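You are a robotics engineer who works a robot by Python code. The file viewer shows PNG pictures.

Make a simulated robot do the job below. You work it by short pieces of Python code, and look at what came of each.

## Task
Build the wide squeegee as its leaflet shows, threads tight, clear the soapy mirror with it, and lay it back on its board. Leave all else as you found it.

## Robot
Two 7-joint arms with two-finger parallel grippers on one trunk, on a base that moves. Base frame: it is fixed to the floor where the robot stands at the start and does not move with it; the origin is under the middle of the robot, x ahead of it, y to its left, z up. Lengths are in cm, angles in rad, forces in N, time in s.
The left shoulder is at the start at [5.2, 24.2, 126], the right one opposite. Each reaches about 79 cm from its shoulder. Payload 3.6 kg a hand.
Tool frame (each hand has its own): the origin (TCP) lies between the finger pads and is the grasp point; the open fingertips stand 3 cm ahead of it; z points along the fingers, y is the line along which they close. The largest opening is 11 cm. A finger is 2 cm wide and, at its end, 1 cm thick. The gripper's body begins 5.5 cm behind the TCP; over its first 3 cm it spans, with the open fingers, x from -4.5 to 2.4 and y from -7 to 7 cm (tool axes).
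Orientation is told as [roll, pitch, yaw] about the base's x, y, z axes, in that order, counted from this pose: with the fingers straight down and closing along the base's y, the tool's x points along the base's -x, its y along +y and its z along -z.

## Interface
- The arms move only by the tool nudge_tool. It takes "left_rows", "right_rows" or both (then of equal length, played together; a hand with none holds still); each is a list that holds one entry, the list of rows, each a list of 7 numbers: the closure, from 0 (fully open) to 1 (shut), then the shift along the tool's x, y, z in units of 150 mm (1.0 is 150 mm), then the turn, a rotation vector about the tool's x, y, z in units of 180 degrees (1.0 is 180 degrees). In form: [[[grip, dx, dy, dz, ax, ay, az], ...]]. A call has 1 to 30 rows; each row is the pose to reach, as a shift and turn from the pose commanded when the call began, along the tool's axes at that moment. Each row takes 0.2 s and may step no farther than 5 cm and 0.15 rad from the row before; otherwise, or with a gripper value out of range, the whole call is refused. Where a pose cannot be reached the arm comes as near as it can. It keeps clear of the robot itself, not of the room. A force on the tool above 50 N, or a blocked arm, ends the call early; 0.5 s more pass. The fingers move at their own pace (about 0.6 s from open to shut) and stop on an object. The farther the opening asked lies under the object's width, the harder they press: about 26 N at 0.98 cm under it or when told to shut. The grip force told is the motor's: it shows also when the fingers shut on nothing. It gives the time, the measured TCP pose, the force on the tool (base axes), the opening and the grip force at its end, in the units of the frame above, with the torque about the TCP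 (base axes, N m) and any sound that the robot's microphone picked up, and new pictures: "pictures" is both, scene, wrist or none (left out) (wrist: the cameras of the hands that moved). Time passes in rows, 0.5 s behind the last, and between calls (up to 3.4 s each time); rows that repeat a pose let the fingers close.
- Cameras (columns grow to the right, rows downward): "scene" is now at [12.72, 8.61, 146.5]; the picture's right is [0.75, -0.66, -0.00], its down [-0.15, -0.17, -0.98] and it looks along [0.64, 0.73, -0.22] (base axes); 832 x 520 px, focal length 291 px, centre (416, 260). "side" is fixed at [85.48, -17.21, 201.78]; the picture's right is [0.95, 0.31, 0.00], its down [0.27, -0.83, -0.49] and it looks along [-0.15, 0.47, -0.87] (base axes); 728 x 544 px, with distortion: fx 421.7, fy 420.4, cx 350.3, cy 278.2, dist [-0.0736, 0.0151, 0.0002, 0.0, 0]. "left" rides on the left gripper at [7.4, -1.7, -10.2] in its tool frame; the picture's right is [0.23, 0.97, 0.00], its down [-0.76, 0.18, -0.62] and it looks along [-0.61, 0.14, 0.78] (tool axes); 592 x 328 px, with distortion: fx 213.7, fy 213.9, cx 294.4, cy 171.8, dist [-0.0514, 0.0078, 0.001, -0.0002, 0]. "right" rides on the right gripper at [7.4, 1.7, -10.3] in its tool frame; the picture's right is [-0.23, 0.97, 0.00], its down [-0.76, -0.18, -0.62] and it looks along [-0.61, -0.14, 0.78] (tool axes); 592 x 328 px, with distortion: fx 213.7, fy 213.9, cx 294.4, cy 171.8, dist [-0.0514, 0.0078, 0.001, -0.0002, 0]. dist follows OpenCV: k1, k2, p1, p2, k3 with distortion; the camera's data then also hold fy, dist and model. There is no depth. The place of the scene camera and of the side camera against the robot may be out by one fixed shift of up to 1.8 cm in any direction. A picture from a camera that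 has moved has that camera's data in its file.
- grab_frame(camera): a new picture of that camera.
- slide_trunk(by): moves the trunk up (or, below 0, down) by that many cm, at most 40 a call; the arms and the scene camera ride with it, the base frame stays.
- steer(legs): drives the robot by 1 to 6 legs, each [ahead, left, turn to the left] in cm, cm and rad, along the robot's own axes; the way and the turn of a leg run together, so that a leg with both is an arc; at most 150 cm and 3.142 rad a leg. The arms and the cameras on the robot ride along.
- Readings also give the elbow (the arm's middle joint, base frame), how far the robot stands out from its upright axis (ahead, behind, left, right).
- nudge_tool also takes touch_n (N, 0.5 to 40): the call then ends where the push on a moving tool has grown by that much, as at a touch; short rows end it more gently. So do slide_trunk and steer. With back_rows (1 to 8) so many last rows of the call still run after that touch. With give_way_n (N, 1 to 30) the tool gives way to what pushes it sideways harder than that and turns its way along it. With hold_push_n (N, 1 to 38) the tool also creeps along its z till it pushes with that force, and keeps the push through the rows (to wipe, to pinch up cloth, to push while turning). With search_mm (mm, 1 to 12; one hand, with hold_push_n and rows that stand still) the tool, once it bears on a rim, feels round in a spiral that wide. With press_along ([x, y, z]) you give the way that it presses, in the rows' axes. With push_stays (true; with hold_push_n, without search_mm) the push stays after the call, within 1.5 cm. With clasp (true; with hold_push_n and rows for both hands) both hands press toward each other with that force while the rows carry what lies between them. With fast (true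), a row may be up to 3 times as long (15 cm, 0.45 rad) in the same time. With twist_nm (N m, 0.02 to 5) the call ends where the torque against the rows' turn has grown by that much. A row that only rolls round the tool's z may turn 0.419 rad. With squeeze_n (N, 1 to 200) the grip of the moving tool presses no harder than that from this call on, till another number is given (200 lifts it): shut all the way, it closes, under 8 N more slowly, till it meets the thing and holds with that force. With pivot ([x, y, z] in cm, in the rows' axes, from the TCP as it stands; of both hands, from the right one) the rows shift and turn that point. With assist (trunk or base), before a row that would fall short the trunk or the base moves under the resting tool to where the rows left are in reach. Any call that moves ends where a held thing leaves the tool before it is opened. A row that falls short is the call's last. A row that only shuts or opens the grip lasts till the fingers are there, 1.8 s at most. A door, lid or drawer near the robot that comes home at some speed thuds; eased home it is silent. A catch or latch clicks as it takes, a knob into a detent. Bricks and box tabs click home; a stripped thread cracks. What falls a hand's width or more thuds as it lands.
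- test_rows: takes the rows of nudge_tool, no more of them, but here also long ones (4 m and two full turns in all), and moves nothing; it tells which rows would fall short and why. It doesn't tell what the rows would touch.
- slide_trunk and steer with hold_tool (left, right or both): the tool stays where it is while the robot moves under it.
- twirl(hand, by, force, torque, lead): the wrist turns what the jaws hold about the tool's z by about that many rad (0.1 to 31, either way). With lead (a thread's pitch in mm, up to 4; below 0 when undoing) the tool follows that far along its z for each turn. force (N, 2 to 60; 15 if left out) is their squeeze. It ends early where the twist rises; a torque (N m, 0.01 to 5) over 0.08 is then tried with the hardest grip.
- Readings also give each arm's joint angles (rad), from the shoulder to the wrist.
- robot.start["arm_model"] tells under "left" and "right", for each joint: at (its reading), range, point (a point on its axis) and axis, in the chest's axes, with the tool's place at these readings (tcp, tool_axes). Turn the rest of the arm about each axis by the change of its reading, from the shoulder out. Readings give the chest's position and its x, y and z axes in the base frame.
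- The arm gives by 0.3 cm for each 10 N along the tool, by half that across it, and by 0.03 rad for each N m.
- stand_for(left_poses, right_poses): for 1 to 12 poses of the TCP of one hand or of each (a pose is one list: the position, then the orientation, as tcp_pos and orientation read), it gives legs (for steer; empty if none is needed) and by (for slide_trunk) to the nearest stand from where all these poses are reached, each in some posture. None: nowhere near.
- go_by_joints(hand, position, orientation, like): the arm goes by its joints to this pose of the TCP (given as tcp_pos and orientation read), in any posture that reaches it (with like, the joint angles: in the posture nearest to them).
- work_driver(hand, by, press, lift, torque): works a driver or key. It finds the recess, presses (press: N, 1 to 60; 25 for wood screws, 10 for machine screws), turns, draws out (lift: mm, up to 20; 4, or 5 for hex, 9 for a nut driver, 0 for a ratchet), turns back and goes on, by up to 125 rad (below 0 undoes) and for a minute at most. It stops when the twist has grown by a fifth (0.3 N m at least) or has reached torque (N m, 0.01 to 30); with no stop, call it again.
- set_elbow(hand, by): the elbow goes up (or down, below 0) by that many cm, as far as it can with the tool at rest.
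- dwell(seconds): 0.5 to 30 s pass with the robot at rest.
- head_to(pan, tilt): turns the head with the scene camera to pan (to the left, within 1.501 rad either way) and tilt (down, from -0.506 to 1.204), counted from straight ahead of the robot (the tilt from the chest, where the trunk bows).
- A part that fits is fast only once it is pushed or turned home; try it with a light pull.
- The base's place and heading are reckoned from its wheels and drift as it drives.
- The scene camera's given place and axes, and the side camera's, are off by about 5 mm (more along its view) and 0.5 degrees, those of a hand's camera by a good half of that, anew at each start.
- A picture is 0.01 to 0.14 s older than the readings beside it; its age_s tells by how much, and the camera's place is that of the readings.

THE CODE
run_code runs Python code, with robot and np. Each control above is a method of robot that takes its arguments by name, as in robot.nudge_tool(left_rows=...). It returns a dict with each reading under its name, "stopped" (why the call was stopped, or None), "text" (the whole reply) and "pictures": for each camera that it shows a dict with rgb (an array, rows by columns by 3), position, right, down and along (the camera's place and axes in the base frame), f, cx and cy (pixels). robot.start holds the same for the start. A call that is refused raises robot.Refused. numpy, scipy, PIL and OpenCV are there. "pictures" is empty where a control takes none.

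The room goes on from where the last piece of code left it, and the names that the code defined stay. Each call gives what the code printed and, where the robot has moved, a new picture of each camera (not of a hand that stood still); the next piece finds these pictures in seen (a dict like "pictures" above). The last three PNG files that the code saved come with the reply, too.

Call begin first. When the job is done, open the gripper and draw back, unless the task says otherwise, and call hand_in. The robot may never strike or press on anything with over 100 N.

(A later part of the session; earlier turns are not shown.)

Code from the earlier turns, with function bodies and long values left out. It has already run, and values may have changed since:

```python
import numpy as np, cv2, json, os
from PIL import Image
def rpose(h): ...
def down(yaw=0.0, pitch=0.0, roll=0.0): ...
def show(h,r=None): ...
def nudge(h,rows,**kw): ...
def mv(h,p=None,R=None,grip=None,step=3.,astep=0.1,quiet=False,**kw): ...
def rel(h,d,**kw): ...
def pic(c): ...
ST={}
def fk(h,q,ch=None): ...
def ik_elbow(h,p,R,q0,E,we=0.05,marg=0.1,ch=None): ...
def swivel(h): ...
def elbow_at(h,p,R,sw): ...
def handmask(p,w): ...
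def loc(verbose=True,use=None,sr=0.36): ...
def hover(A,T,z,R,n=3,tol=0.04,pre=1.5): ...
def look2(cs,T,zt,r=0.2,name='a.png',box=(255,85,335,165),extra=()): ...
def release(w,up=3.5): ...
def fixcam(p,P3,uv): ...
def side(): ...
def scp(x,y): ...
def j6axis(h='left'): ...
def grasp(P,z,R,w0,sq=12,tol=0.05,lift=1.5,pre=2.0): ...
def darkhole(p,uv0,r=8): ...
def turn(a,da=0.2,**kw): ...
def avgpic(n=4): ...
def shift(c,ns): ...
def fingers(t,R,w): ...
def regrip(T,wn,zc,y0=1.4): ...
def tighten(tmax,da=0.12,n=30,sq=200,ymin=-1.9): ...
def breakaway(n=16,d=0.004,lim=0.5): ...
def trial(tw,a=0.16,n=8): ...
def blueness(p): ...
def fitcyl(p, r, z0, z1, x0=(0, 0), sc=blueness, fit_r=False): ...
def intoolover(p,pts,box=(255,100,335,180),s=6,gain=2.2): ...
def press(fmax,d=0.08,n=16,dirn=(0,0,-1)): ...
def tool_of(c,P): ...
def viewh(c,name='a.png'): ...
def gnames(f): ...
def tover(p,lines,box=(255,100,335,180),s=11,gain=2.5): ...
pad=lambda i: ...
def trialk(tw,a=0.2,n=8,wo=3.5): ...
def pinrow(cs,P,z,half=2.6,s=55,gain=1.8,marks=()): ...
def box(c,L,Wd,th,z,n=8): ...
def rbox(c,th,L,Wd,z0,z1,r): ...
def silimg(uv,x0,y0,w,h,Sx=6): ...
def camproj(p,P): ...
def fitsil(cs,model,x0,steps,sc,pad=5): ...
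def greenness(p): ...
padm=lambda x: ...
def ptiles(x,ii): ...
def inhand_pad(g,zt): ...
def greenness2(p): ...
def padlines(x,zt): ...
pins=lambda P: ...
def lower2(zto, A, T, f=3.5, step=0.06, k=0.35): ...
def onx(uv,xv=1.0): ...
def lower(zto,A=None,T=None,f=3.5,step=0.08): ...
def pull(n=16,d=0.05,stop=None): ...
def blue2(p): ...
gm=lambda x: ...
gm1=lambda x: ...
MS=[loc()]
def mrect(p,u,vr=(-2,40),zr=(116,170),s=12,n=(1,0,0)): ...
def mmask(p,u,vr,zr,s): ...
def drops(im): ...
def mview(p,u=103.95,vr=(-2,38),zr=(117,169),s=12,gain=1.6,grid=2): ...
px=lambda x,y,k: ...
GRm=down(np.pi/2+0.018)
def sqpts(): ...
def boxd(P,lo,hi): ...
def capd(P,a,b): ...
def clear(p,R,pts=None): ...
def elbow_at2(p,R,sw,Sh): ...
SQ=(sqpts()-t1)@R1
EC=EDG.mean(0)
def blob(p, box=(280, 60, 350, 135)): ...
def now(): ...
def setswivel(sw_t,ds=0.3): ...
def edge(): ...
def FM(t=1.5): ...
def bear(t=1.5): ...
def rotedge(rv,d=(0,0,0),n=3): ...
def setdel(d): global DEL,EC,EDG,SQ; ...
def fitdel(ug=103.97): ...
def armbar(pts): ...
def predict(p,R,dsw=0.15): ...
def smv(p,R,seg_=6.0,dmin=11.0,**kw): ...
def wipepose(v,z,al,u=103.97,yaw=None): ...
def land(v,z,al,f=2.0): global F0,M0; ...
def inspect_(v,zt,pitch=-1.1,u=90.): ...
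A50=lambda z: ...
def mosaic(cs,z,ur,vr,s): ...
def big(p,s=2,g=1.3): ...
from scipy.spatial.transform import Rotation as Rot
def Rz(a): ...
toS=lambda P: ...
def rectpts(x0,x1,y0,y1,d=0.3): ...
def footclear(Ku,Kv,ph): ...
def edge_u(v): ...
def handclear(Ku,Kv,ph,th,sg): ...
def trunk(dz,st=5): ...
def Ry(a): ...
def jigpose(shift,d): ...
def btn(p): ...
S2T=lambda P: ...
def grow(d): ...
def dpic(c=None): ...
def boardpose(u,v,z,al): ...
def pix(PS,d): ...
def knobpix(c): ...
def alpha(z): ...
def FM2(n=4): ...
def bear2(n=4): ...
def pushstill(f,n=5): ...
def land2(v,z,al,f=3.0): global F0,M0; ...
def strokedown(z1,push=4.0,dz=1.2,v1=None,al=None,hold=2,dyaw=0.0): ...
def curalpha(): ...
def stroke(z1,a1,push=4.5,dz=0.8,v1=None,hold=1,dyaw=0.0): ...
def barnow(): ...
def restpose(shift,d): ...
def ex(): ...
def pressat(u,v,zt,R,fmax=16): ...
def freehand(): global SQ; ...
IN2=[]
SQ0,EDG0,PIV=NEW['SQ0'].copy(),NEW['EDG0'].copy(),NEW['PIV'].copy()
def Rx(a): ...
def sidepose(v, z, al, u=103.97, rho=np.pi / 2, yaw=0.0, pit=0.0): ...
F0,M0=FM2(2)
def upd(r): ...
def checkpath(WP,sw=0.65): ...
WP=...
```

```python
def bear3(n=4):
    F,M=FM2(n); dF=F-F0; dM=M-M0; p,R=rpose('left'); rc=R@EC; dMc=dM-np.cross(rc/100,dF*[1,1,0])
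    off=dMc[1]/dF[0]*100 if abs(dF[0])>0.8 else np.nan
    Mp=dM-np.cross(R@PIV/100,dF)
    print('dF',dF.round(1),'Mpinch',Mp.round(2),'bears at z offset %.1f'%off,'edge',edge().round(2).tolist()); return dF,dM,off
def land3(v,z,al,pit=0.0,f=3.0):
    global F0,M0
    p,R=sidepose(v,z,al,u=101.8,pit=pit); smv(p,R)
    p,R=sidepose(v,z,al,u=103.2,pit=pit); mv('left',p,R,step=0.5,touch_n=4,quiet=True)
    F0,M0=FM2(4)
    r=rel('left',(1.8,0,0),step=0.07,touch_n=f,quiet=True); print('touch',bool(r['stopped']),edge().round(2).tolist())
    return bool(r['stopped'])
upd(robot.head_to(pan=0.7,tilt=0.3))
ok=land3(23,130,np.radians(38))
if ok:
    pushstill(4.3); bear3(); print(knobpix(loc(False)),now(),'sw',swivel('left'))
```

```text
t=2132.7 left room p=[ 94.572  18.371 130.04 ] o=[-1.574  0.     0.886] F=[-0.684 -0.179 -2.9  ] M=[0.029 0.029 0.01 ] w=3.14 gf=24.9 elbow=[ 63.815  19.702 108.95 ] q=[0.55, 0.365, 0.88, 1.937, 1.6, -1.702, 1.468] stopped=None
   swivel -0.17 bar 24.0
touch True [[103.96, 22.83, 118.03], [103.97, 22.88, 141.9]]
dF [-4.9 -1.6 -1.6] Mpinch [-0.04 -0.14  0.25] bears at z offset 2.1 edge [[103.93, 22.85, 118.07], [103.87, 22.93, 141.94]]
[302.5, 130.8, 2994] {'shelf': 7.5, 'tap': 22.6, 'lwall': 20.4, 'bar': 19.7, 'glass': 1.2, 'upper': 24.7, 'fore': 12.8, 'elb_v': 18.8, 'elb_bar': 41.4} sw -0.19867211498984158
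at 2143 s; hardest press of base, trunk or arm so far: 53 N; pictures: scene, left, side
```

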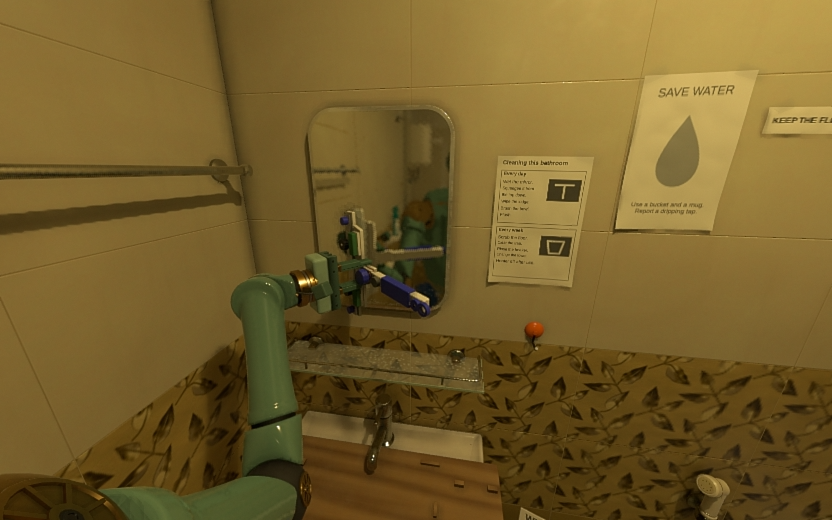

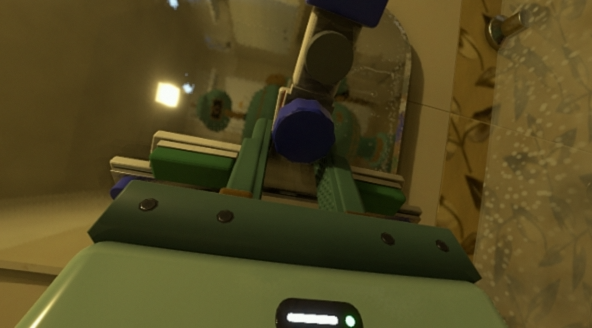

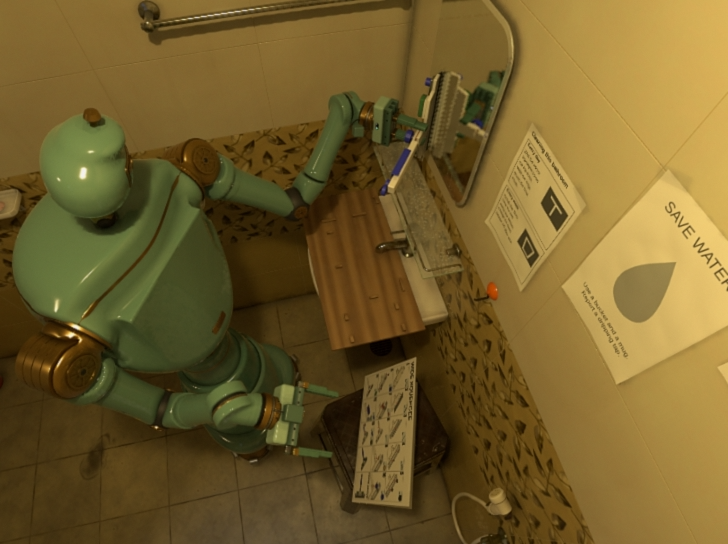

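```python
rotedge((0,-0.008,0)); pushstill(4.3); bear3(); print(knobpix(loc(False)))
Rcal=rpose('left')[1]; print(Rot.from_matrix(Rcal@sidepose(23,130,np.radians(38))[1].T).as_rotvec())
```

```text
dF [-5.  -1.  -0.8] Mpinch [-0.01 -0.08  0.26] bears at z offset 1.3 edge [[103.94, 22.86, 118.08], [103.88, 22.94, 141.95]]
[302.5, 130.8, 3000]
[-0.003 -0.003  0.002]
at 2147 s; hardest press of base, trunk or arm so far: 53 N; pictures: scene, side
```

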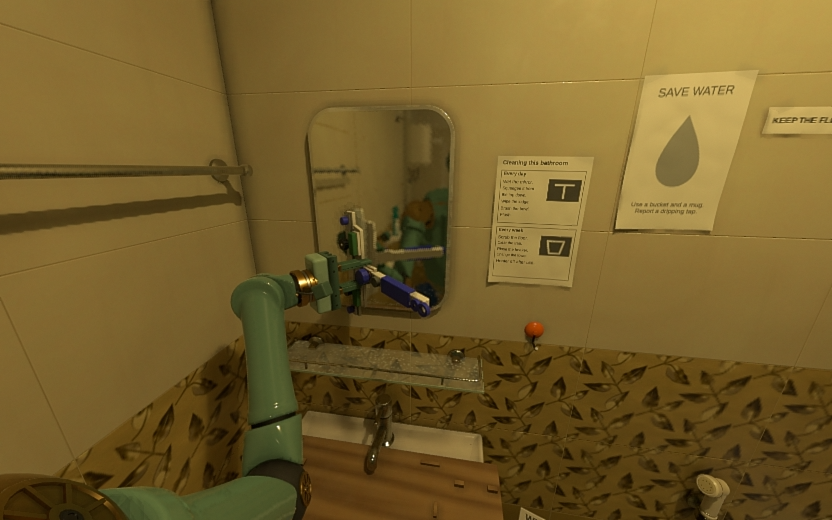

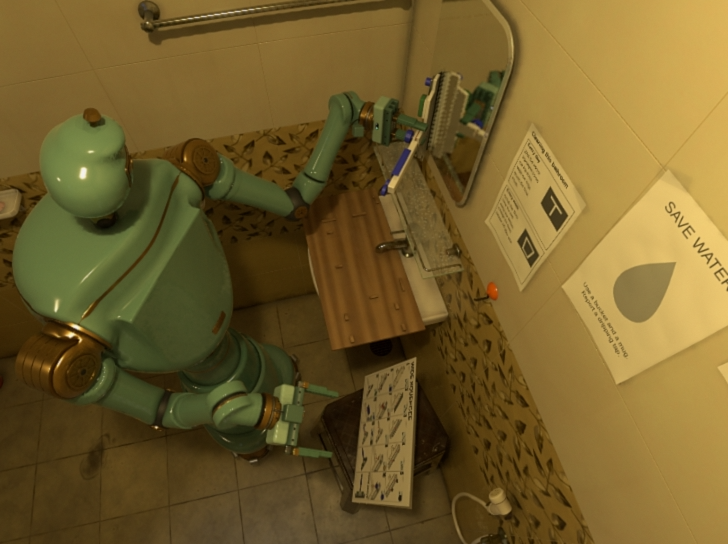

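```python
rotedge((0,-0.012,0)); pushstill(4.3); bear3(); print(knobpix(loc(False)))
print(Rot.from_matrix(rpose('left')[1]@sidepose(23,130,np.radians(38))[1].T).as_rotvec())
rel('left',(-1.5,0,0),step=0.3,quiet=True)
print('free',Rot.from_matrix(rpose('left')[1]@sidepose(23,130,np.radians(38))[1].T).as_rotvec(),edge().round(2).tolist())
```

```text
dF [-4.9 -0.2  1. ] Mpinch [0.02 0.2  0.26] bears at z offset -3.7 edge [[104.16, 22.74, 118.1], [104.02, 22.73, 141.97]]
[302.3, 130.5, 3004]
[ 0.    -0.006  0.003]
free [ 0.005 -0.019 -0.002] [[102.94, 22.76, 118.04], [102.49, 22.64, 141.9]]
at 2152 s; hardest press of base, trunk or arm so far: 53 N; pictures: scene, left, side
```

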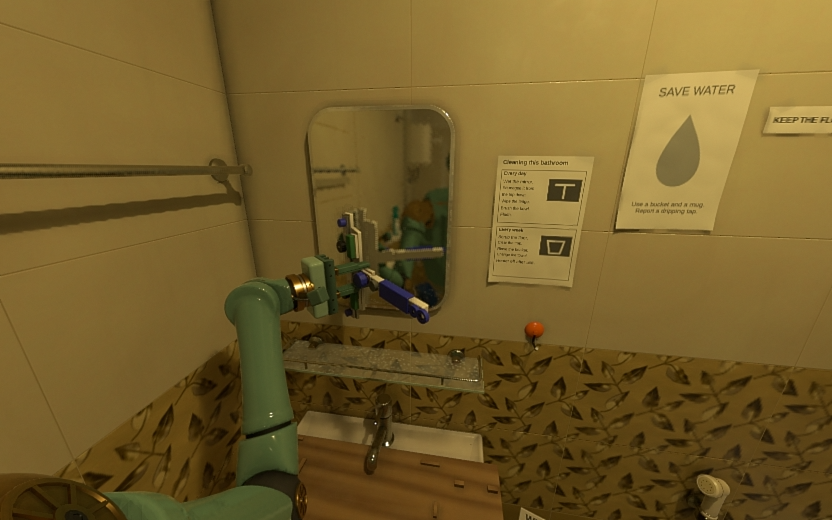

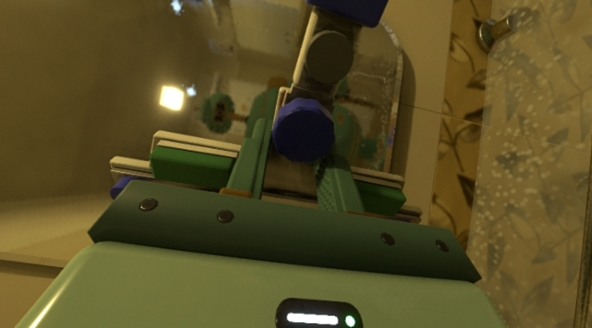

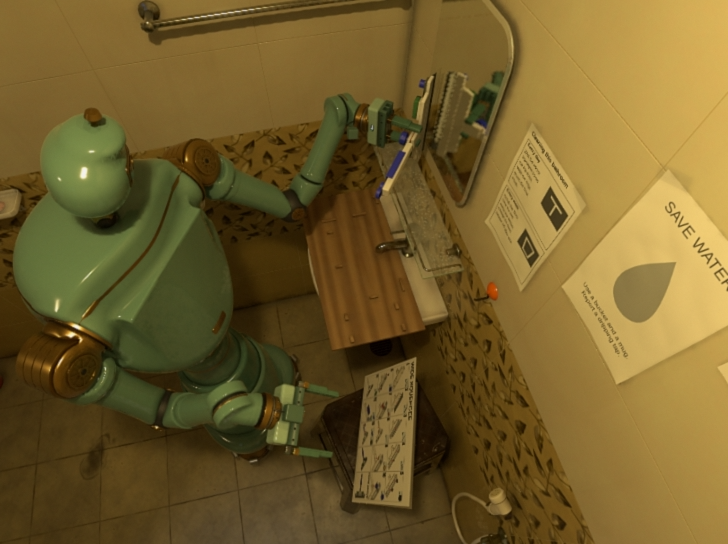

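```python
def strokeside(v1,push=4.5,dv=0.7,hold=2,dpit=0.0):
    p,R=rpose('left'); e0=p+R@EC; n=int(np.ceil(abs(e0[1]-v1)/dv)); rows=[]; assert n+hold+2<=30
    for i in [0,0]+list(range(1,n+1))+[n]*hold:
        t=R.T@np.array([0,(v1-e0[1])*i/n,0])/15; a=R.T@np.array([0,dpit*min(1,3*i/n),0])/np.pi
        rows.append([1.0,*map(float,t),*map(float,a)])
    r=nudge('left',rows,hold_push_n=push,press_along=[float(x) for x in R.T@np.array([1.,0,0])],pivot=[float(x) for x in EC])
    show('left'); print('edge',edge().round(2).tolist(),now()); return r
ok=land3(29.8,129.9,np.radians(38),pit=-0.012)
if ok:
    pushstill(4.5); bear3(2); print('sw',swivel('left'),now())
    strokeside(15); bear3(3); print(knobpix(loc(False)),'sw',swivel('left'))
```

```text
t=2154.2 left room p=[ 94.765  24.714 129.74 ] o=[-1.577 -0.001  0.889] F=[ 0.015  0.223 -2.5  ] M=[-0.007  0.027 -0.01 ] w=3.14 gf=25.5 elbow=[ 63.725  23.464 109.88 ] q=[0.511, 0.485, 0.995, 1.805, 1.758, -1.751, 1.407] stopped=None
   swivel -0.15 bar 22.1
touch True [[104.13, 29.8, 118.08], [103.79, 29.8, 141.95]]
dF [-3.5 -1.   0. ] Mpinch [-0.02  0.14  0.16] bears at z offset -4.2 edge [[104.09, 29.81, 118.05], [103.89, 29.85, 141.93]]
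sw -0.154060948865481 {'shelf': 7.5, 'tap': 24.3, 'lwall': 13.4, 'bar': 15.4, 'glass': 1.0, 'upper': 22.7, 'fore': 12.9, 'elb_v': 23.7, 'elb_bar': 38.0}
t=2168.6 left room p=[ 97.231  10.091 130.03 ] o=[-1.581 -0.007  0.891] F=[-4.329  2.305 -3.8  ] M=[0.054 0.131 0.35 ] w=3.14 gf=25.1 elbow=[ 64.302  14.758 108.62 ] q=[0.613, 0.248, 0.681, 1.922, 1.34, -1.522, 1.41] stopped=None
edge [[104.45, 15.0, 118.17], [104.16, 15.02, 142.04]] {'shelf': 7.6, 'tap': 22.5, 'lwall': 28.4, 'bar': 25.9, 'glass': 0.6, 'upper': 28.3, 'fore': 13.0, 'elb_v': 15.0, 'elb_bar': 44.2}
dF [-4.1  1.9 -0.5] Mpinch [0.03 0.03 0.37] bears at z offset -1.0 edge [[104.47, 14.96, 118.17], [104.21, 14.95, 142.04]]
[302.5, 129.0, 3012] sw -0.17486259047786062
at 2170 s; hardest press of base, trunk or arm so far: 53 N; pictures: scene, left, side
```

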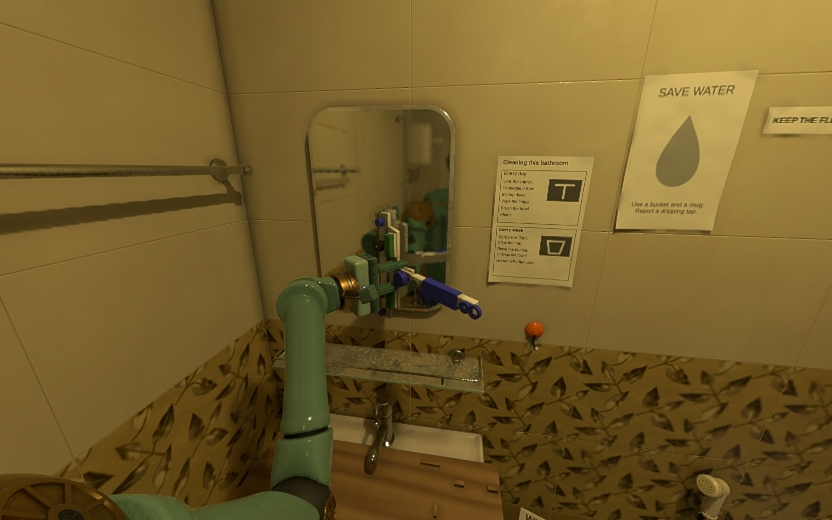

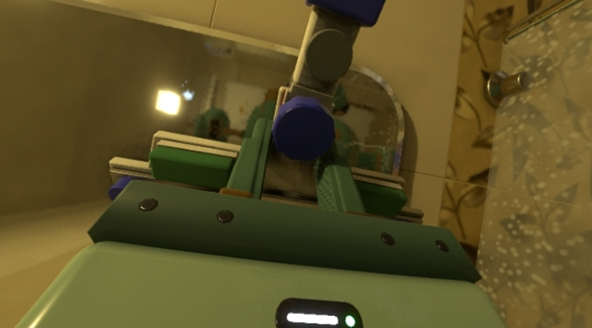

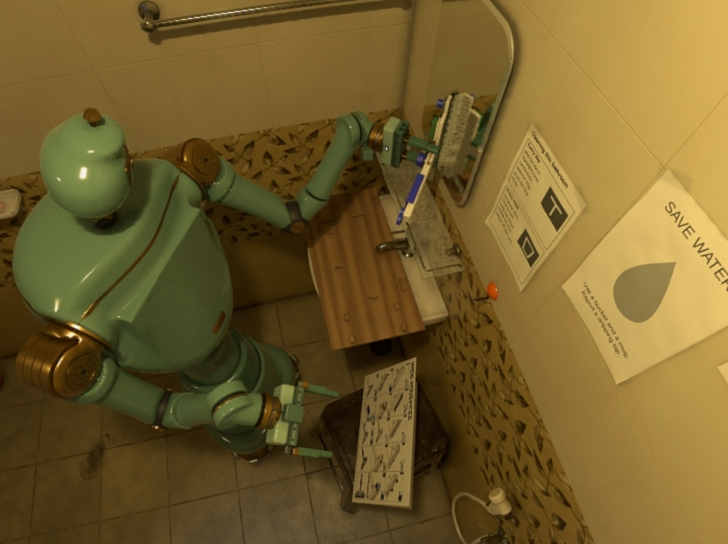

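```python
fitdel(104.05)
strokeside(-0.4); bear3(2); print(knobpix(loc(False)),'sw',swivel('left'))
rel('left',(-4,0,0),step=0.5)
p,R=sidepose(30,130,np.radians(38),u=96); smv(p,R); c1=loc(False); s1=pic('scene')
Image.fromarray(mview(c1,vr=(-2,32),zr=(116,146),s=36,gain=2)).save('a.png')
Image.fromarray(mview(s1,vr=(-2,34),zr=(117,166),s=18,gain=2)).save('b.png')
```

```text
tipped in hand 0.071
t=2175.8 left room p=[ 97.544  -5.357 129.94 ] o=[-1.578 -0.007  0.889] F=[-4.689  2.284 -4.4  ] M=[0.054 0.212 0.33 ] w=3.14 gf=25.4 elbow=[ 62.403   5.127 109.46 ] q=[0.705, -0.031, 0.405, 1.883, 0.88, -1.3, 1.384] stopped=None
edge [[104.46, -0.21, 118.07], [104.22, -0.24, 141.94]] {'shelf': 7.5, 'tap': 25.3, 'lwall': 43.8, 'bar': 39.7, 'glass': 0.5, 'upper': 31.6, 'fore': 12.6, 'elb_v': 5.2, 'elb_bar': 49.5}
dF [-4.6  1.  -0.1] Mpinch [0.03 0.14 0.35] bears at z offset -3.2 edge [[104.46, -0.23, 118.07], [104.22, -0.25, 141.94]]
[302.5, 128.1, 3012] sw -0.2662807629875753
t=2179.4 left room p=[ 93.847  -5.416 129.93 ] o=[-1.582 -0.009  0.881] F=[-0.259  0.152 -3.2  ] M=[0.019 0.012 0.02 ] w=3.14 gf=25.4 elbow=[ 60.174   4.903 107.83 ] q=[0.628, -0.072, 0.387, 2.04, 0.885, -1.374, 1.45] stopped=None
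t=2186.7 left room p=[ 88.958  25.288 130.04 ] o=[-1.57  -0.006  0.833] F=[ 0.303  0.518 -3.7  ] M=[0.06  0.023 0.   ] w=3.14 gf=25.4 elbow=[ 59.23   27.662 108.32 ] q=[0.288, 0.531, 1.077, 1.963, 1.946, -1.728, 1.504] stopped=None
   swivel 0.03 bar 21.3
at 2187 s; hardest press of base, trunk or arm so far: 53 N; pictures: scene, left, side, a.png, b.png
```

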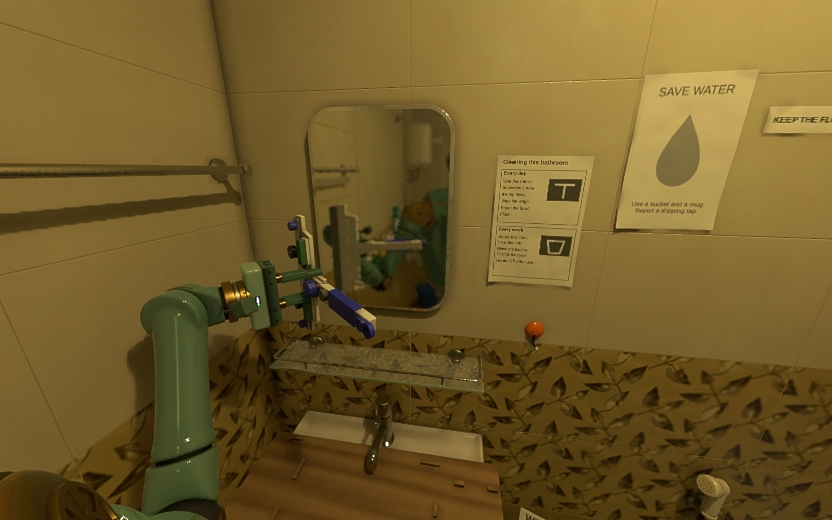

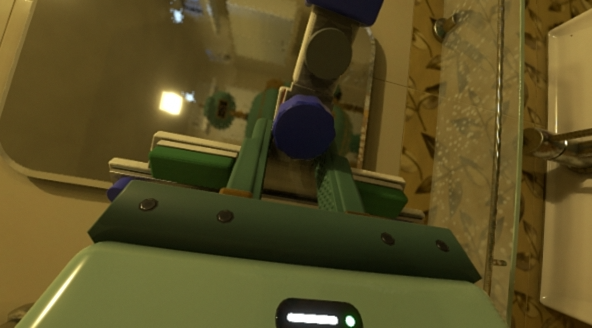

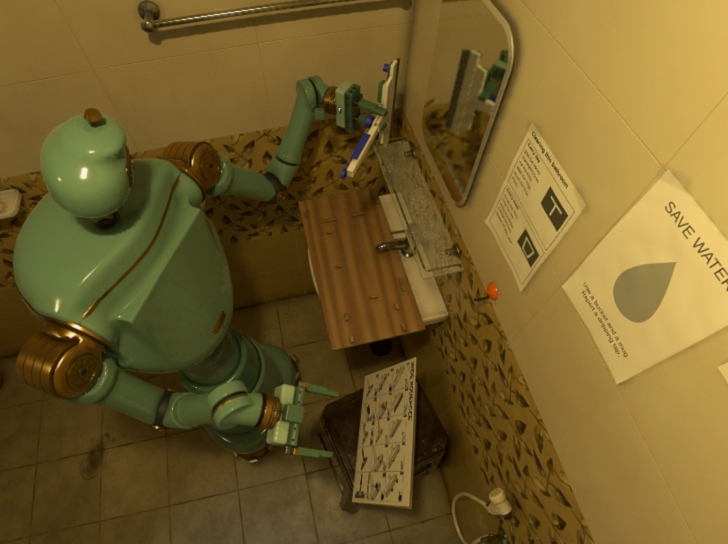

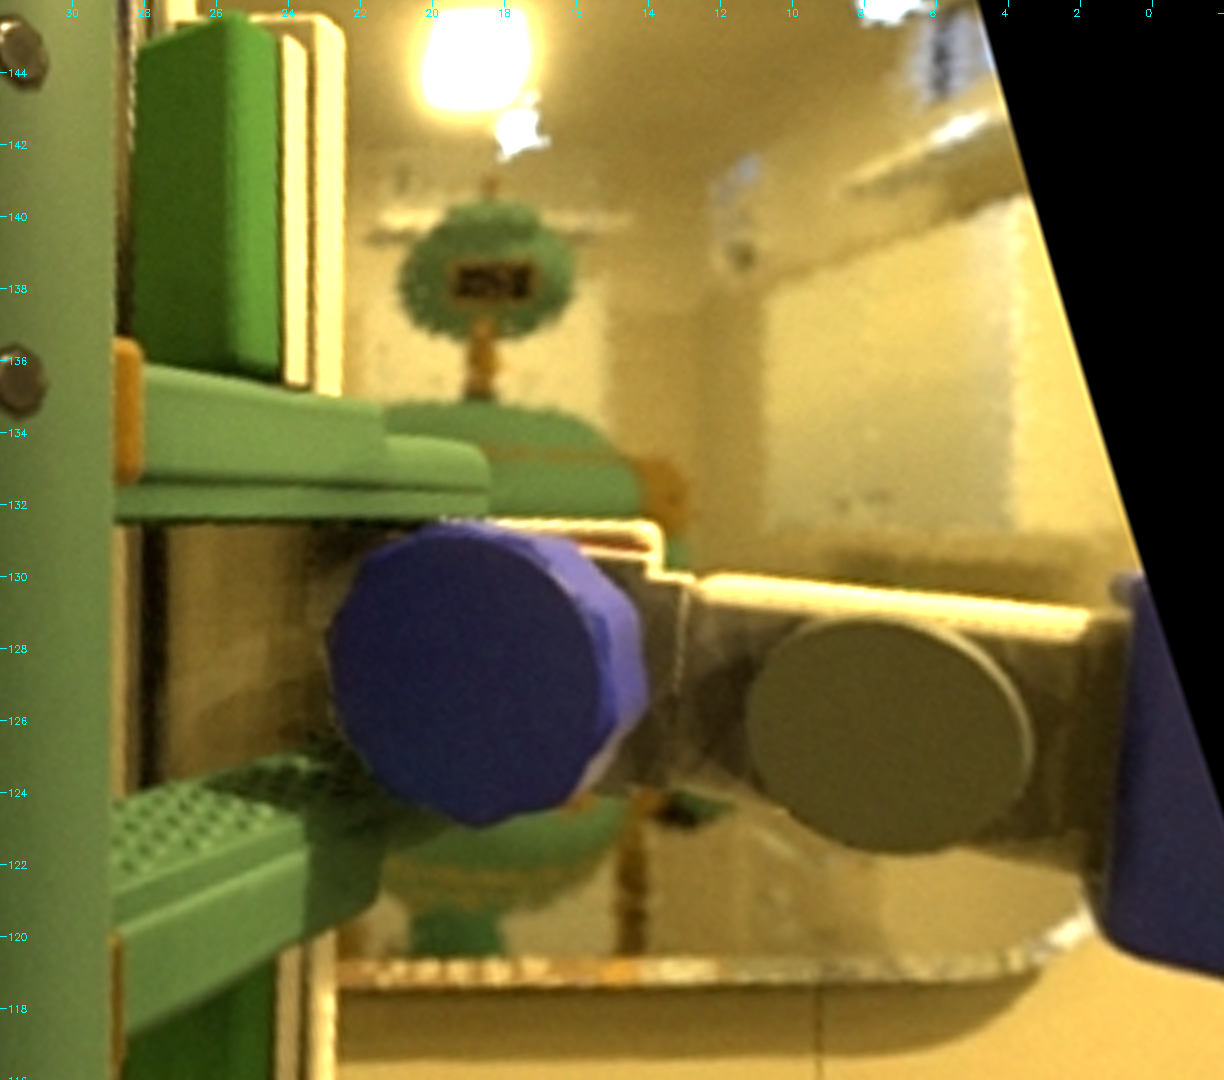

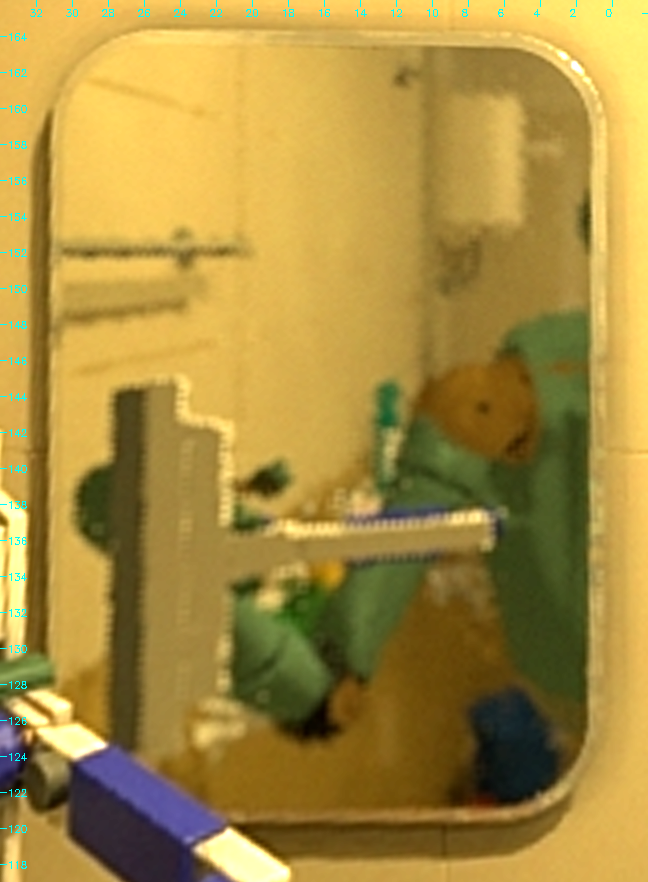

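```python
setdel(0.09)
for v in (19.5,):
 for z in (162.8,155,147,139):
  for sw in (0.2,0.5,0.8):
    p,R=wipepose(v,z,np.radians(37)); q,e=ik_elbow('left',p,R,np.array([1.5,1.0,-0.2,1.6,1.6,-2.5,1.4]),elbow_at('left',p,R,sw),marg=0.02); pts=fk('left',q)[2]; c=clear(p,R,pts)
    print(v,z,sw,q.round(2),'e %.2f'%e,'elb',pts[3].round(0),'bar %.1f'%armbar(pts),{k:c[k] for k in ('shelf','upper','fore')})
def black(c,v,z,r=1.0):
    im=mrect(c,103.95,(v-r,v+r),(z-r,z+r),10).astype(float).mean(2); return np.percentile(im,25).round(1)
print('soapy',black(MS[1],27.5,137.5),black(MS[2],24.5,151.5))
print('now',black(IN2[2],24.8,144.8),black(IN2[3],16.5,146.5),black(IN2[4],19,136.2),black(IN2[1],27,132))
```

```text
19.5 162.8 0.2 [ 1.97  0.69 -0.38  1.07  1.55 -2.81  1.35] e 0.00 elb [ 73.  21. 144.] bar 21.5 {'shelf': 31.3, 'upper': 4.8, 'fore': 5.8}
19.5 162.8 0.5 [ 2.07  0.81 -0.7   1.07  1.69 -2.61  1.32] e 0.00 elb [ 72.  24. 145.] bar 18.5 {'shelf': 31.3, 'upper': 6.5, 'fore': 7.4}
19.5 162.8 0.8 [ 2.25  0.9  -1.1   1.07  1.81 -2.38  1.27] e 0.00 elb [ 70.  27. 146.] bar 15.7 {'shelf': 31.3, 'upper': 9.5, 'fore': 10.2}
19.5 155 0.2 [ 1.66  0.87 -0.36  1.41  1.79 -2.81  1.54] e 0.00 elb [ 74.  25. 136.] bar 19.3 {'shelf': 23.8, 'upper': 4.9, 'fore': 5.8}
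19.5 155 0.5 [ 1.69  0.92 -0.45  1.41  1.79 -2.71  1.5 ] e 0.00 elb [ 73.  27. 137.] bar 18.3 {'shelf': 23.8, 'upper': 5.9, 'fore': 6.8}
19.5 155 0.8 [ 1.9   1.07 -0.86  1.41  1.81 -2.4   1.41] e 0.00 elb [ 71.  31. 139.] bar 14.9 {'shelf': 23.8, 'upper': 10.4, 'fore': 10.9}
19.5 147 0.2 [ 1.27  0.84 -0.05  1.65  1.71 -2.81  1.53] e 0.00 elb [ 73.  25. 128.] bar 21.4 {'shelf': 16.4, 'upper': 5.0, 'fore': 5.9}
19.5 147 0.5 [ 1.29  0.94 -0.17  1.65  1.7  -2.65  1.49] e 0.00 elb [ 73.  28. 129.] bar 20.3 {'shelf': 16.4, 'upper': 7.0, 'fore': 7.9}
19.5 147 0.8 [ 1.43  1.14 -0.5   1.65  1.72 -2.33  1.43] e 0.00 elb [ 70.  33. 132.] bar 17.2 {'shelf': 16.4, 'upper': 12.2, 'fore': 12.1}
19.5 139 0.2 [ 0.97  0.67  0.23  1.81  1.41 -2.7   1.3 ] e 0.00 elb [ 72.  23. 120.] bar 23.5 {'shelf': 10.0, 'upper': 5.9, 'fore': 6.8}
19.5 139 0.5 [ 0.92  0.9   0.07  1.81  1.5  -2.47  1.36] e 0.00 elb [ 71.  29. 122.] bar 22.9 {'shelf': 10.0, 'upper': 9.3, 'fore': 10.0}
19.5 139 0.8 [ 0.93  1.13 -0.14  1.81  1.55 -2.21  1.38] e 0.00 elb [ 69.  34. 126.] bar 20.9 {'shelf': 10.0, 'upper': 14.7, 'fore': 12.6}
soapy 8.7 6.3
now 5.7 6.9 6.7 7.7
at 2187 s; hardest press of base, trunk or arm so far: 53 N; pictures: none, as the robot has not moved
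```

```python
smv(*sidepose(18,131,np.radians(40),u=98))
smv(*sidepose(18,133,np.radians(40),u=99,rho=0.8)); print(now())
for i in range(3):
    if swivel('left')<0.45: upd(robot.set_elbow(hand='left',by=2))
smv(*wipepose(19,136,np.radians(38),u=100)); print(now())
smv(*wipepose(19.5,150,np.radians(38),u=100.5)); print(now())
ok=land2(19.5,162.6,np.radians(38)); print('sw',swivel('left'),barnow())
if ok:
    pushstill(4.5); bear2(); print(knobpix(loc(False)),now(),'sw',swivel('left'),barnow(),ST['left_joint angles'])
```

```text
t=2189.3 left room p=[ 90.747  13.485 131.09 ] o=[-1.571  0.     0.781] F=[-0.036  0.137 -3.5  ] M=[ 0.007  0.031 -0.03 ] w=3.14 gf=25.8 elbow=[ 61.763  21.125 107.5  ] q=[0.438, 0.387, 0.777, 2.087, 1.655, -1.634, 1.583] stopped=None
   swivel -0.02 bar 25.2
t=2192.6 left room p=[ 91.86   14.652 129.96 ] o=[-0.966 -0.516  0.616] F=[ 0.354  0.604 -3.   ] M=[ 0.029 -0.029  0.01 ] w=3.14 gf=24.7 elbow=[ 64.624  30.993 115.   ] q=[0.44, 0.817, 0.504, 2.054, 1.648, -1.936, 1.59] stopped=None
   swivel 0.43 bar 21.4
{'shelf': 12.9, 'tap': 26.3, 'lwall': 21.6, 'bar': 23.3, 'glass': 6.1, 'upper': 22.6, 'fore': 12.8, 'elb_v': 31.1, 'elb_bar': 31.2}
t=2196.1 left room p=[ 93.039  18.782 131.11 ] o=[-0.006 -0.815  0.011] F=[ 0.461  0.193 -3.4  ] M=[-0.007  0.027  0.03 ] w=3.14 gf=25.3 elbow=[ 64.866  38.547 128.49 ] q=[0.702, 1.342, -0.11, 2.012, 1.62, -2.028, 1.513] stopped=None
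   swivel 1.08 bar 19.4
{'shelf': 11.7, 'tap': 21.0, 'lwall': 18.2, 'bar': 18.9, 'glass': 4.9, 'upper': 20.1, 'fore': 12.7, 'elb_v': 38.5, 'elb_bar': 16.2}
t=2201.5 left room p=[ 93.452  19.665 145.34 ] o=[-0.002 -0.824  0.015] F=[ 0.086 -0.051 -2.9  ] M=[-0.004  0.014  0.01 ] w=3.14 gf=24.9 elbow=[ 70.108  32.856 134.5  ] q=[1.553, 1.159, -0.543, 1.712, 1.962, -2.58, 1.655] stopped=None
   swivel 0.77 bar 15.5
{'shelf': 21.2, 'tap': 33.8, 'lwall': 17.3, 'bar': 10.4, 'glass': 4.5, 'upper': 9.5, 'fore': 10.0, 'elb_v': 32.9, 'elb_bar': 12.8}
t=2205.1 left room p=[ 94.455  19.517 157.75 ] o=[ 0.007 -0.813  0.   ] F=[-0.086  0.051 -3.5  ] M=[-0.024  0.037 -0.01 ] w=3.14 gf=25.2 elbow=[ 69.524  28.457 145.35 ] q=[2.218, 0.935, -1.026, 1.192, 1.981, -2.601, 1.473] stopped=None
   swivel 0.75 bar 15.1
touch True [[103.96, 31.29, 162.81], [104.15, 7.42, 162.86]]
sw 0.6953665439036049 16.8
dF [-3.5 -1.  -0.9] Mpinch [ 0.   -0.18  0.1 ] bears at v offset 2.2 edge [[104.02, 31.29, 162.85], [104.17, 7.42, 162.93]] yaw [-0.005 -0.826  0.01 ]
[302.5, 130.2, 2701] {'shelf': 31.6, 'tap': 45.4, 'lwall': 17.7, 'bar': 12.5, 'glass': 0.9, 'upper': 8.3, 'fore': 9.1, 'elb_v': 26.0, 'elb_bar': 11.0} sw 0.6938341792747904 16.9 [2.183, 0.866, -0.958, 1.049, 1.768, -2.459, 1.283]
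at 2215 s; hardest press of base, trunk or arm so far: 53 N; pictures: scene, left, side
```

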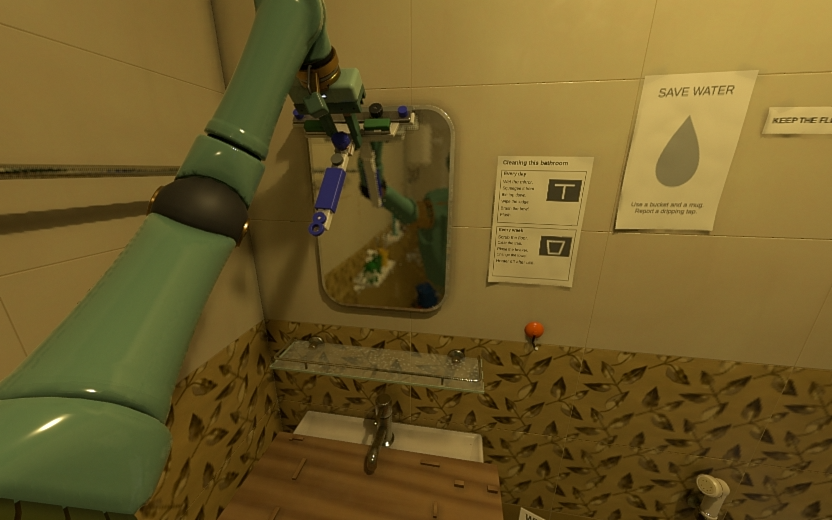

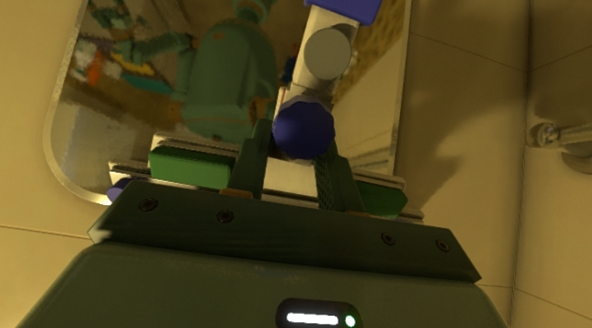

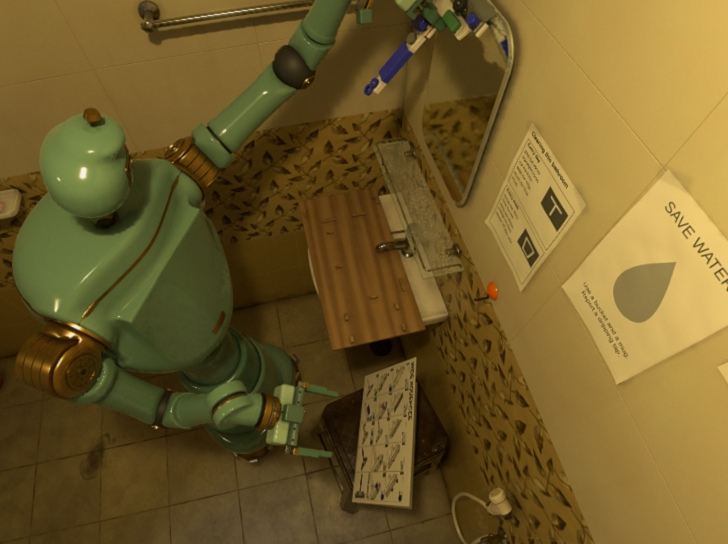

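```python
const=lambda z:0.0
for z1 in (154,146,139,132):
    strokedown(z1,push=4.6,dz=0.6,al=const,hold=2); bear2(2); pts=fk('left',ST['left_joint angles'])[2]
    print('   knob',knobpix(loc(False)),'sw %.2f'%swivel('left'),'bar',barnow(),'elbow',pts[3].round(1))
    for k in range(2):
        if swivel('left')>0.85: upd(robot.set_elbow(hand='left',by=-2.5))
    if barnow()<12 or ST['stopped']: break
```

```text
t=2219.0 left room p=[ 97.222  19.334 149.28 ] o=[-0.002 -0.833  0.008] F=[-4.248 -0.524 -1.2  ] M=[ 0.101 -0.303  0.08 ] w=3.14 gf=25.0 elbow=[ 70.339  31.549 139.29 ] q=[1.937, 1.108, -0.958, 1.436, 1.812, -2.307, 1.384] stopped=None
edge [[104.1, 31.33, 154.1], [104.26, 7.46, 154.13]] {'shelf': 23.0, 'tap': 36.6, 'lwall': 17.6, 'bar': 10.6, 'glass': 0.8, 'upper': 12.0, 'fore': 12.0, 'elb_v': 31.6, 'elb_bar': 9.8}
dF [-4.  -0.3  1.8] Mpinch [ 0.03 -0.29  0.06] bears at v offset 1.4 edge [[104.1, 31.32, 154.08], [104.25, 7.45, 154.11]] yaw [-0.002 -0.833  0.008]
   knob [302.8, 128.4, 2732] sw 0.88 bar 14.2 elbow [ 70.1  31.6 139.2]
t=2224.6 left room p=[ 97.398  19.358 141.27 ] o=[-0.003 -0.83   0.01 ] F=[-3.829  0.389 -2.3  ] M=[-0.081 -0.277 -0.05 ] w=3.14 gf=25.4 elbow=[ 69.95   33.319 132.91 ] q=[1.452, 1.19, -0.593, 1.655, 1.695, -2.222, 1.396] stopped=None
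edge [[104.28, 31.37, 146.06], [104.46, 7.5, 146.11]] {'shelf': 15.6, 'tap': 28.7, 'lwall': 17.6, 'bar': 11.9, 'glass': 0.6, 'upper': 14.2, 'fore': 12.6, 'elb_v': 33.5, 'elb_bar': 13.7}
dF [-5.3  0.4  0.7] Mpinch [-0.1  -0.34 -0.03] bears at v offset -0.4 edge [[104.26, 31.38, 146.05], [104.46, 7.51, 146.08]] yaw [-0.002 -0.831  0.01 ]
   knob [303.8, 126.2, 2736] sw 0.88 bar 16.6 elbow [ 69.6  33.6 132.9]
t=2229.8 left room p=[ 97.714  19.323 134.34 ] o=[-0.004 -0.826  0.011] F=[-4.239  0.282 -2.8  ] M=[ 0.004 -0.211 -0.19 ] w=3.14 gf=25.5 elbow=[ 68.261  34.471 127.97 ] q=[1.031, 1.185, -0.283, 1.772, 1.56, -2.119, 1.363] stopped=None
edge [[104.61, 31.34, 139.1], [104.8, 7.47, 139.16]] {'shelf': 9.8, 'tap': 22.0, 'lwall': 17.6, 'bar': 16.1, 'glass': 0.3, 'upper': 16.5, 'fore': 12.8, 'elb_v': 34.5, 'elb_bar': 18.0}
dF [-4.9  0.2 -0.1] Mpinch [-0.04 -0.35  0.05] bears at v offset 1.1 edge [[104.65, 31.35, 139.06], [104.83, 7.48, 139.14]] yaw [-0.005 -0.826  0.011]
   knob [304.4, 123.9, 2747] sw 0.89 bar 20.0 elbow [ 68.5  34.5 127.8]
t=2234.8 left room p=[ 97.897  19.378 127.24 ] o=[-0.004 -0.828  0.01 ] F=[-4.572 -0.682 -1.1  ] M=[ 0.027 -0.329  0.02 ] w=3.15 gf=25.1 elbow=[ 66.584  34.121 121.78 ] q=[0.648, 1.068, 0.014, 1.85, 1.356, -2.023, 1.274] stopped=None
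edge [[104.8, 31.39, 132.01], [104.96, 7.52, 132.08]] {'shelf': 5.3, 'tap': 15.3, 'lwall': 17.6, 'bar': 20.6, 'glass': 0.1, 'upper': 17.9, 'fore': 12.7, 'elb_v': 33.9, 'elb_bar': 23.8}
dF [-2.6 -0.4  0.9] Mpinch [ 0.03 -0.19  0.03] bears at v offset 1.0 edge [[104.8, 31.39, 131.98], [104.98, 7.52, 132.02]] yaw [-0.002 -0.826  0.009]
   knob [304.4, 122.3, 2631] sw 0.82 bar 24.6 elbow [ 66.9  33.9 121.8]
at 2236 s; hardest press of base, trunk or arm so far: 53 N; pictures: scene, left, side
```

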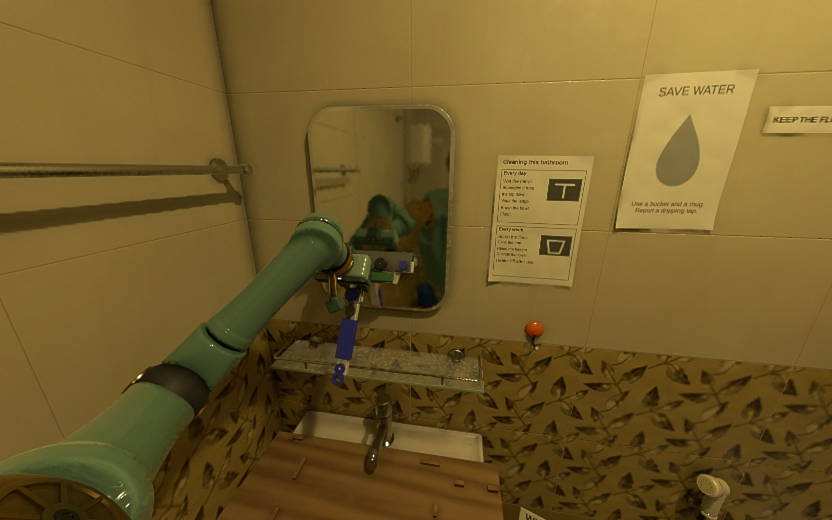

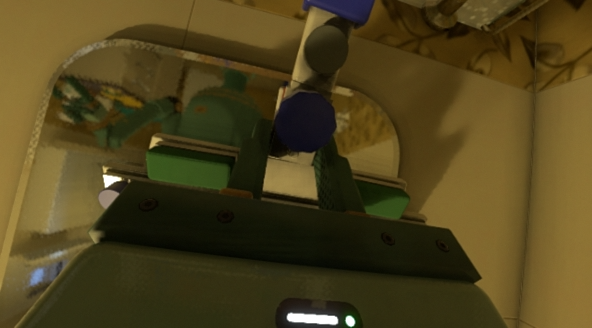

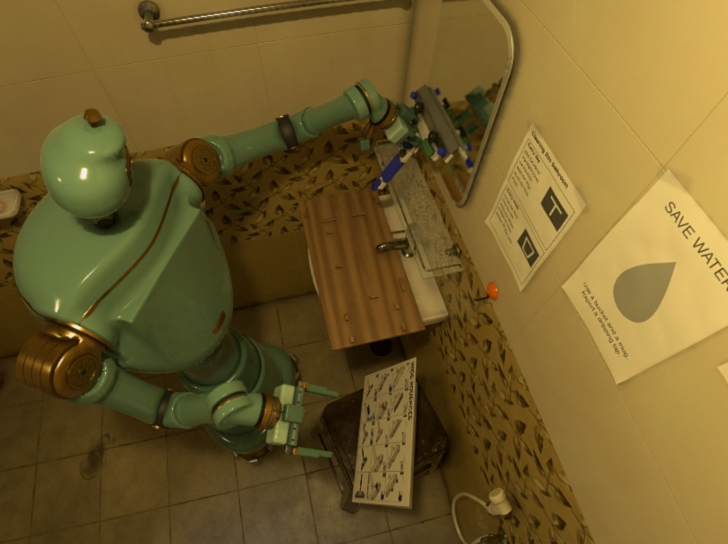

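```python
fitdel(104.0); print(np.degrees(curalpha()),now())
rel('left',(-3.5,0,2),step=0.5)
smv(*sidepose(18,134,np.radians(38),u=99,rho=0.8)); print(now())
smv(*sidepose(19,130,np.radians(35),u=100)); print(now(),'sw',swivel('left'))
p,R=sidepose(29.9,129.9,np.radians(35),pit=-0.009); pts,q,e=predict(p,R); print(pts[3].round(1),pts[5].round(1),clear(p,R,pts))
```

```text
tipped in hand 0.228
29.590452161546978 {'shelf': 2.9, 'tap': 13.1, 'lwall': 17.6, 'bar': 20.6, 'glass': 0.7, 'upper': 20.5, 'fore': 12.3, 'elb_v': 33.9, 'elb_bar': 23.8}
t=2238.1 left room p=[ 94.569  19.335 129.1  ] o=[-0.005 -0.818  0.012] F=[-0.437  0.836 -3.1  ] M=[-0.012  0.019  0.02 ] w=3.14 gf=25.2 elbow=[ 66.023  36.13  123.53 ] q=[0.6, 1.161, 0.054, 1.974, 1.513, -2.119, 1.426] stopped=None
t=2242.7 left room p=[ 92.228  14.865 130.84 ] o=[-0.928 -0.455  0.529] F=[ 0.625 -0.714 -2.8  ] M=[0.036 0.002 0.01 ] w=3.14 gf=25.1 elbow=[ 65.932  31.466 116.7  ] q=[0.517, 0.857, 0.473, 1.962, 1.792, -2.019, 1.607] stopped=None
   swivel 0.42 bar 19.7
{'shelf': 13.6, 'tap': 26.4, 'lwall': 21.0, 'bar': 22.1, 'glass': 6.0, 'upper': 22.6, 'fore': 12.4, 'elb_v': 31.3, 'elb_bar': 29.6}
t=2245.1 left room p=[ 93.234  13.893 130.01 ] o=[-1.568  0.002  0.736] F=[ 0.03   0.446 -3.6  ] M=[ 0.079  0.035 -0.02 ] w=3.14 gf=24.4 elbow=[ 63.479  19.505 108.54 ] q=[0.524, 0.368, 0.799, 1.944, 1.709, -1.71, 1.487] stopped=None
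   swivel -0.10 bar 25.3
{'shelf': 8.2, 'tap': 22.5, 'lwall': 23.7, 'bar': 22.1, 'glass': 5.1, 'upper': 25.8, 'fore': 12.3, 'elb_v': 19.7, 'elb_bar': 42.0} sw -0.10390340594393588
[ 64.2  28.3 112.4] [ 84.7  39.2 129.7] {'shelf': 7.4, 'tap': 24.2, 'lwall': 12.5, 'bar': 15.2, 'glass': 0.9, 'upper': 26.0, 'fore': 12.2, 'elb_v': 28.3, 'elb_bar': 34.6}
at 2245 s; hardest press of base, trunk or arm so far: 53 N; pictures: scene, left, side
```

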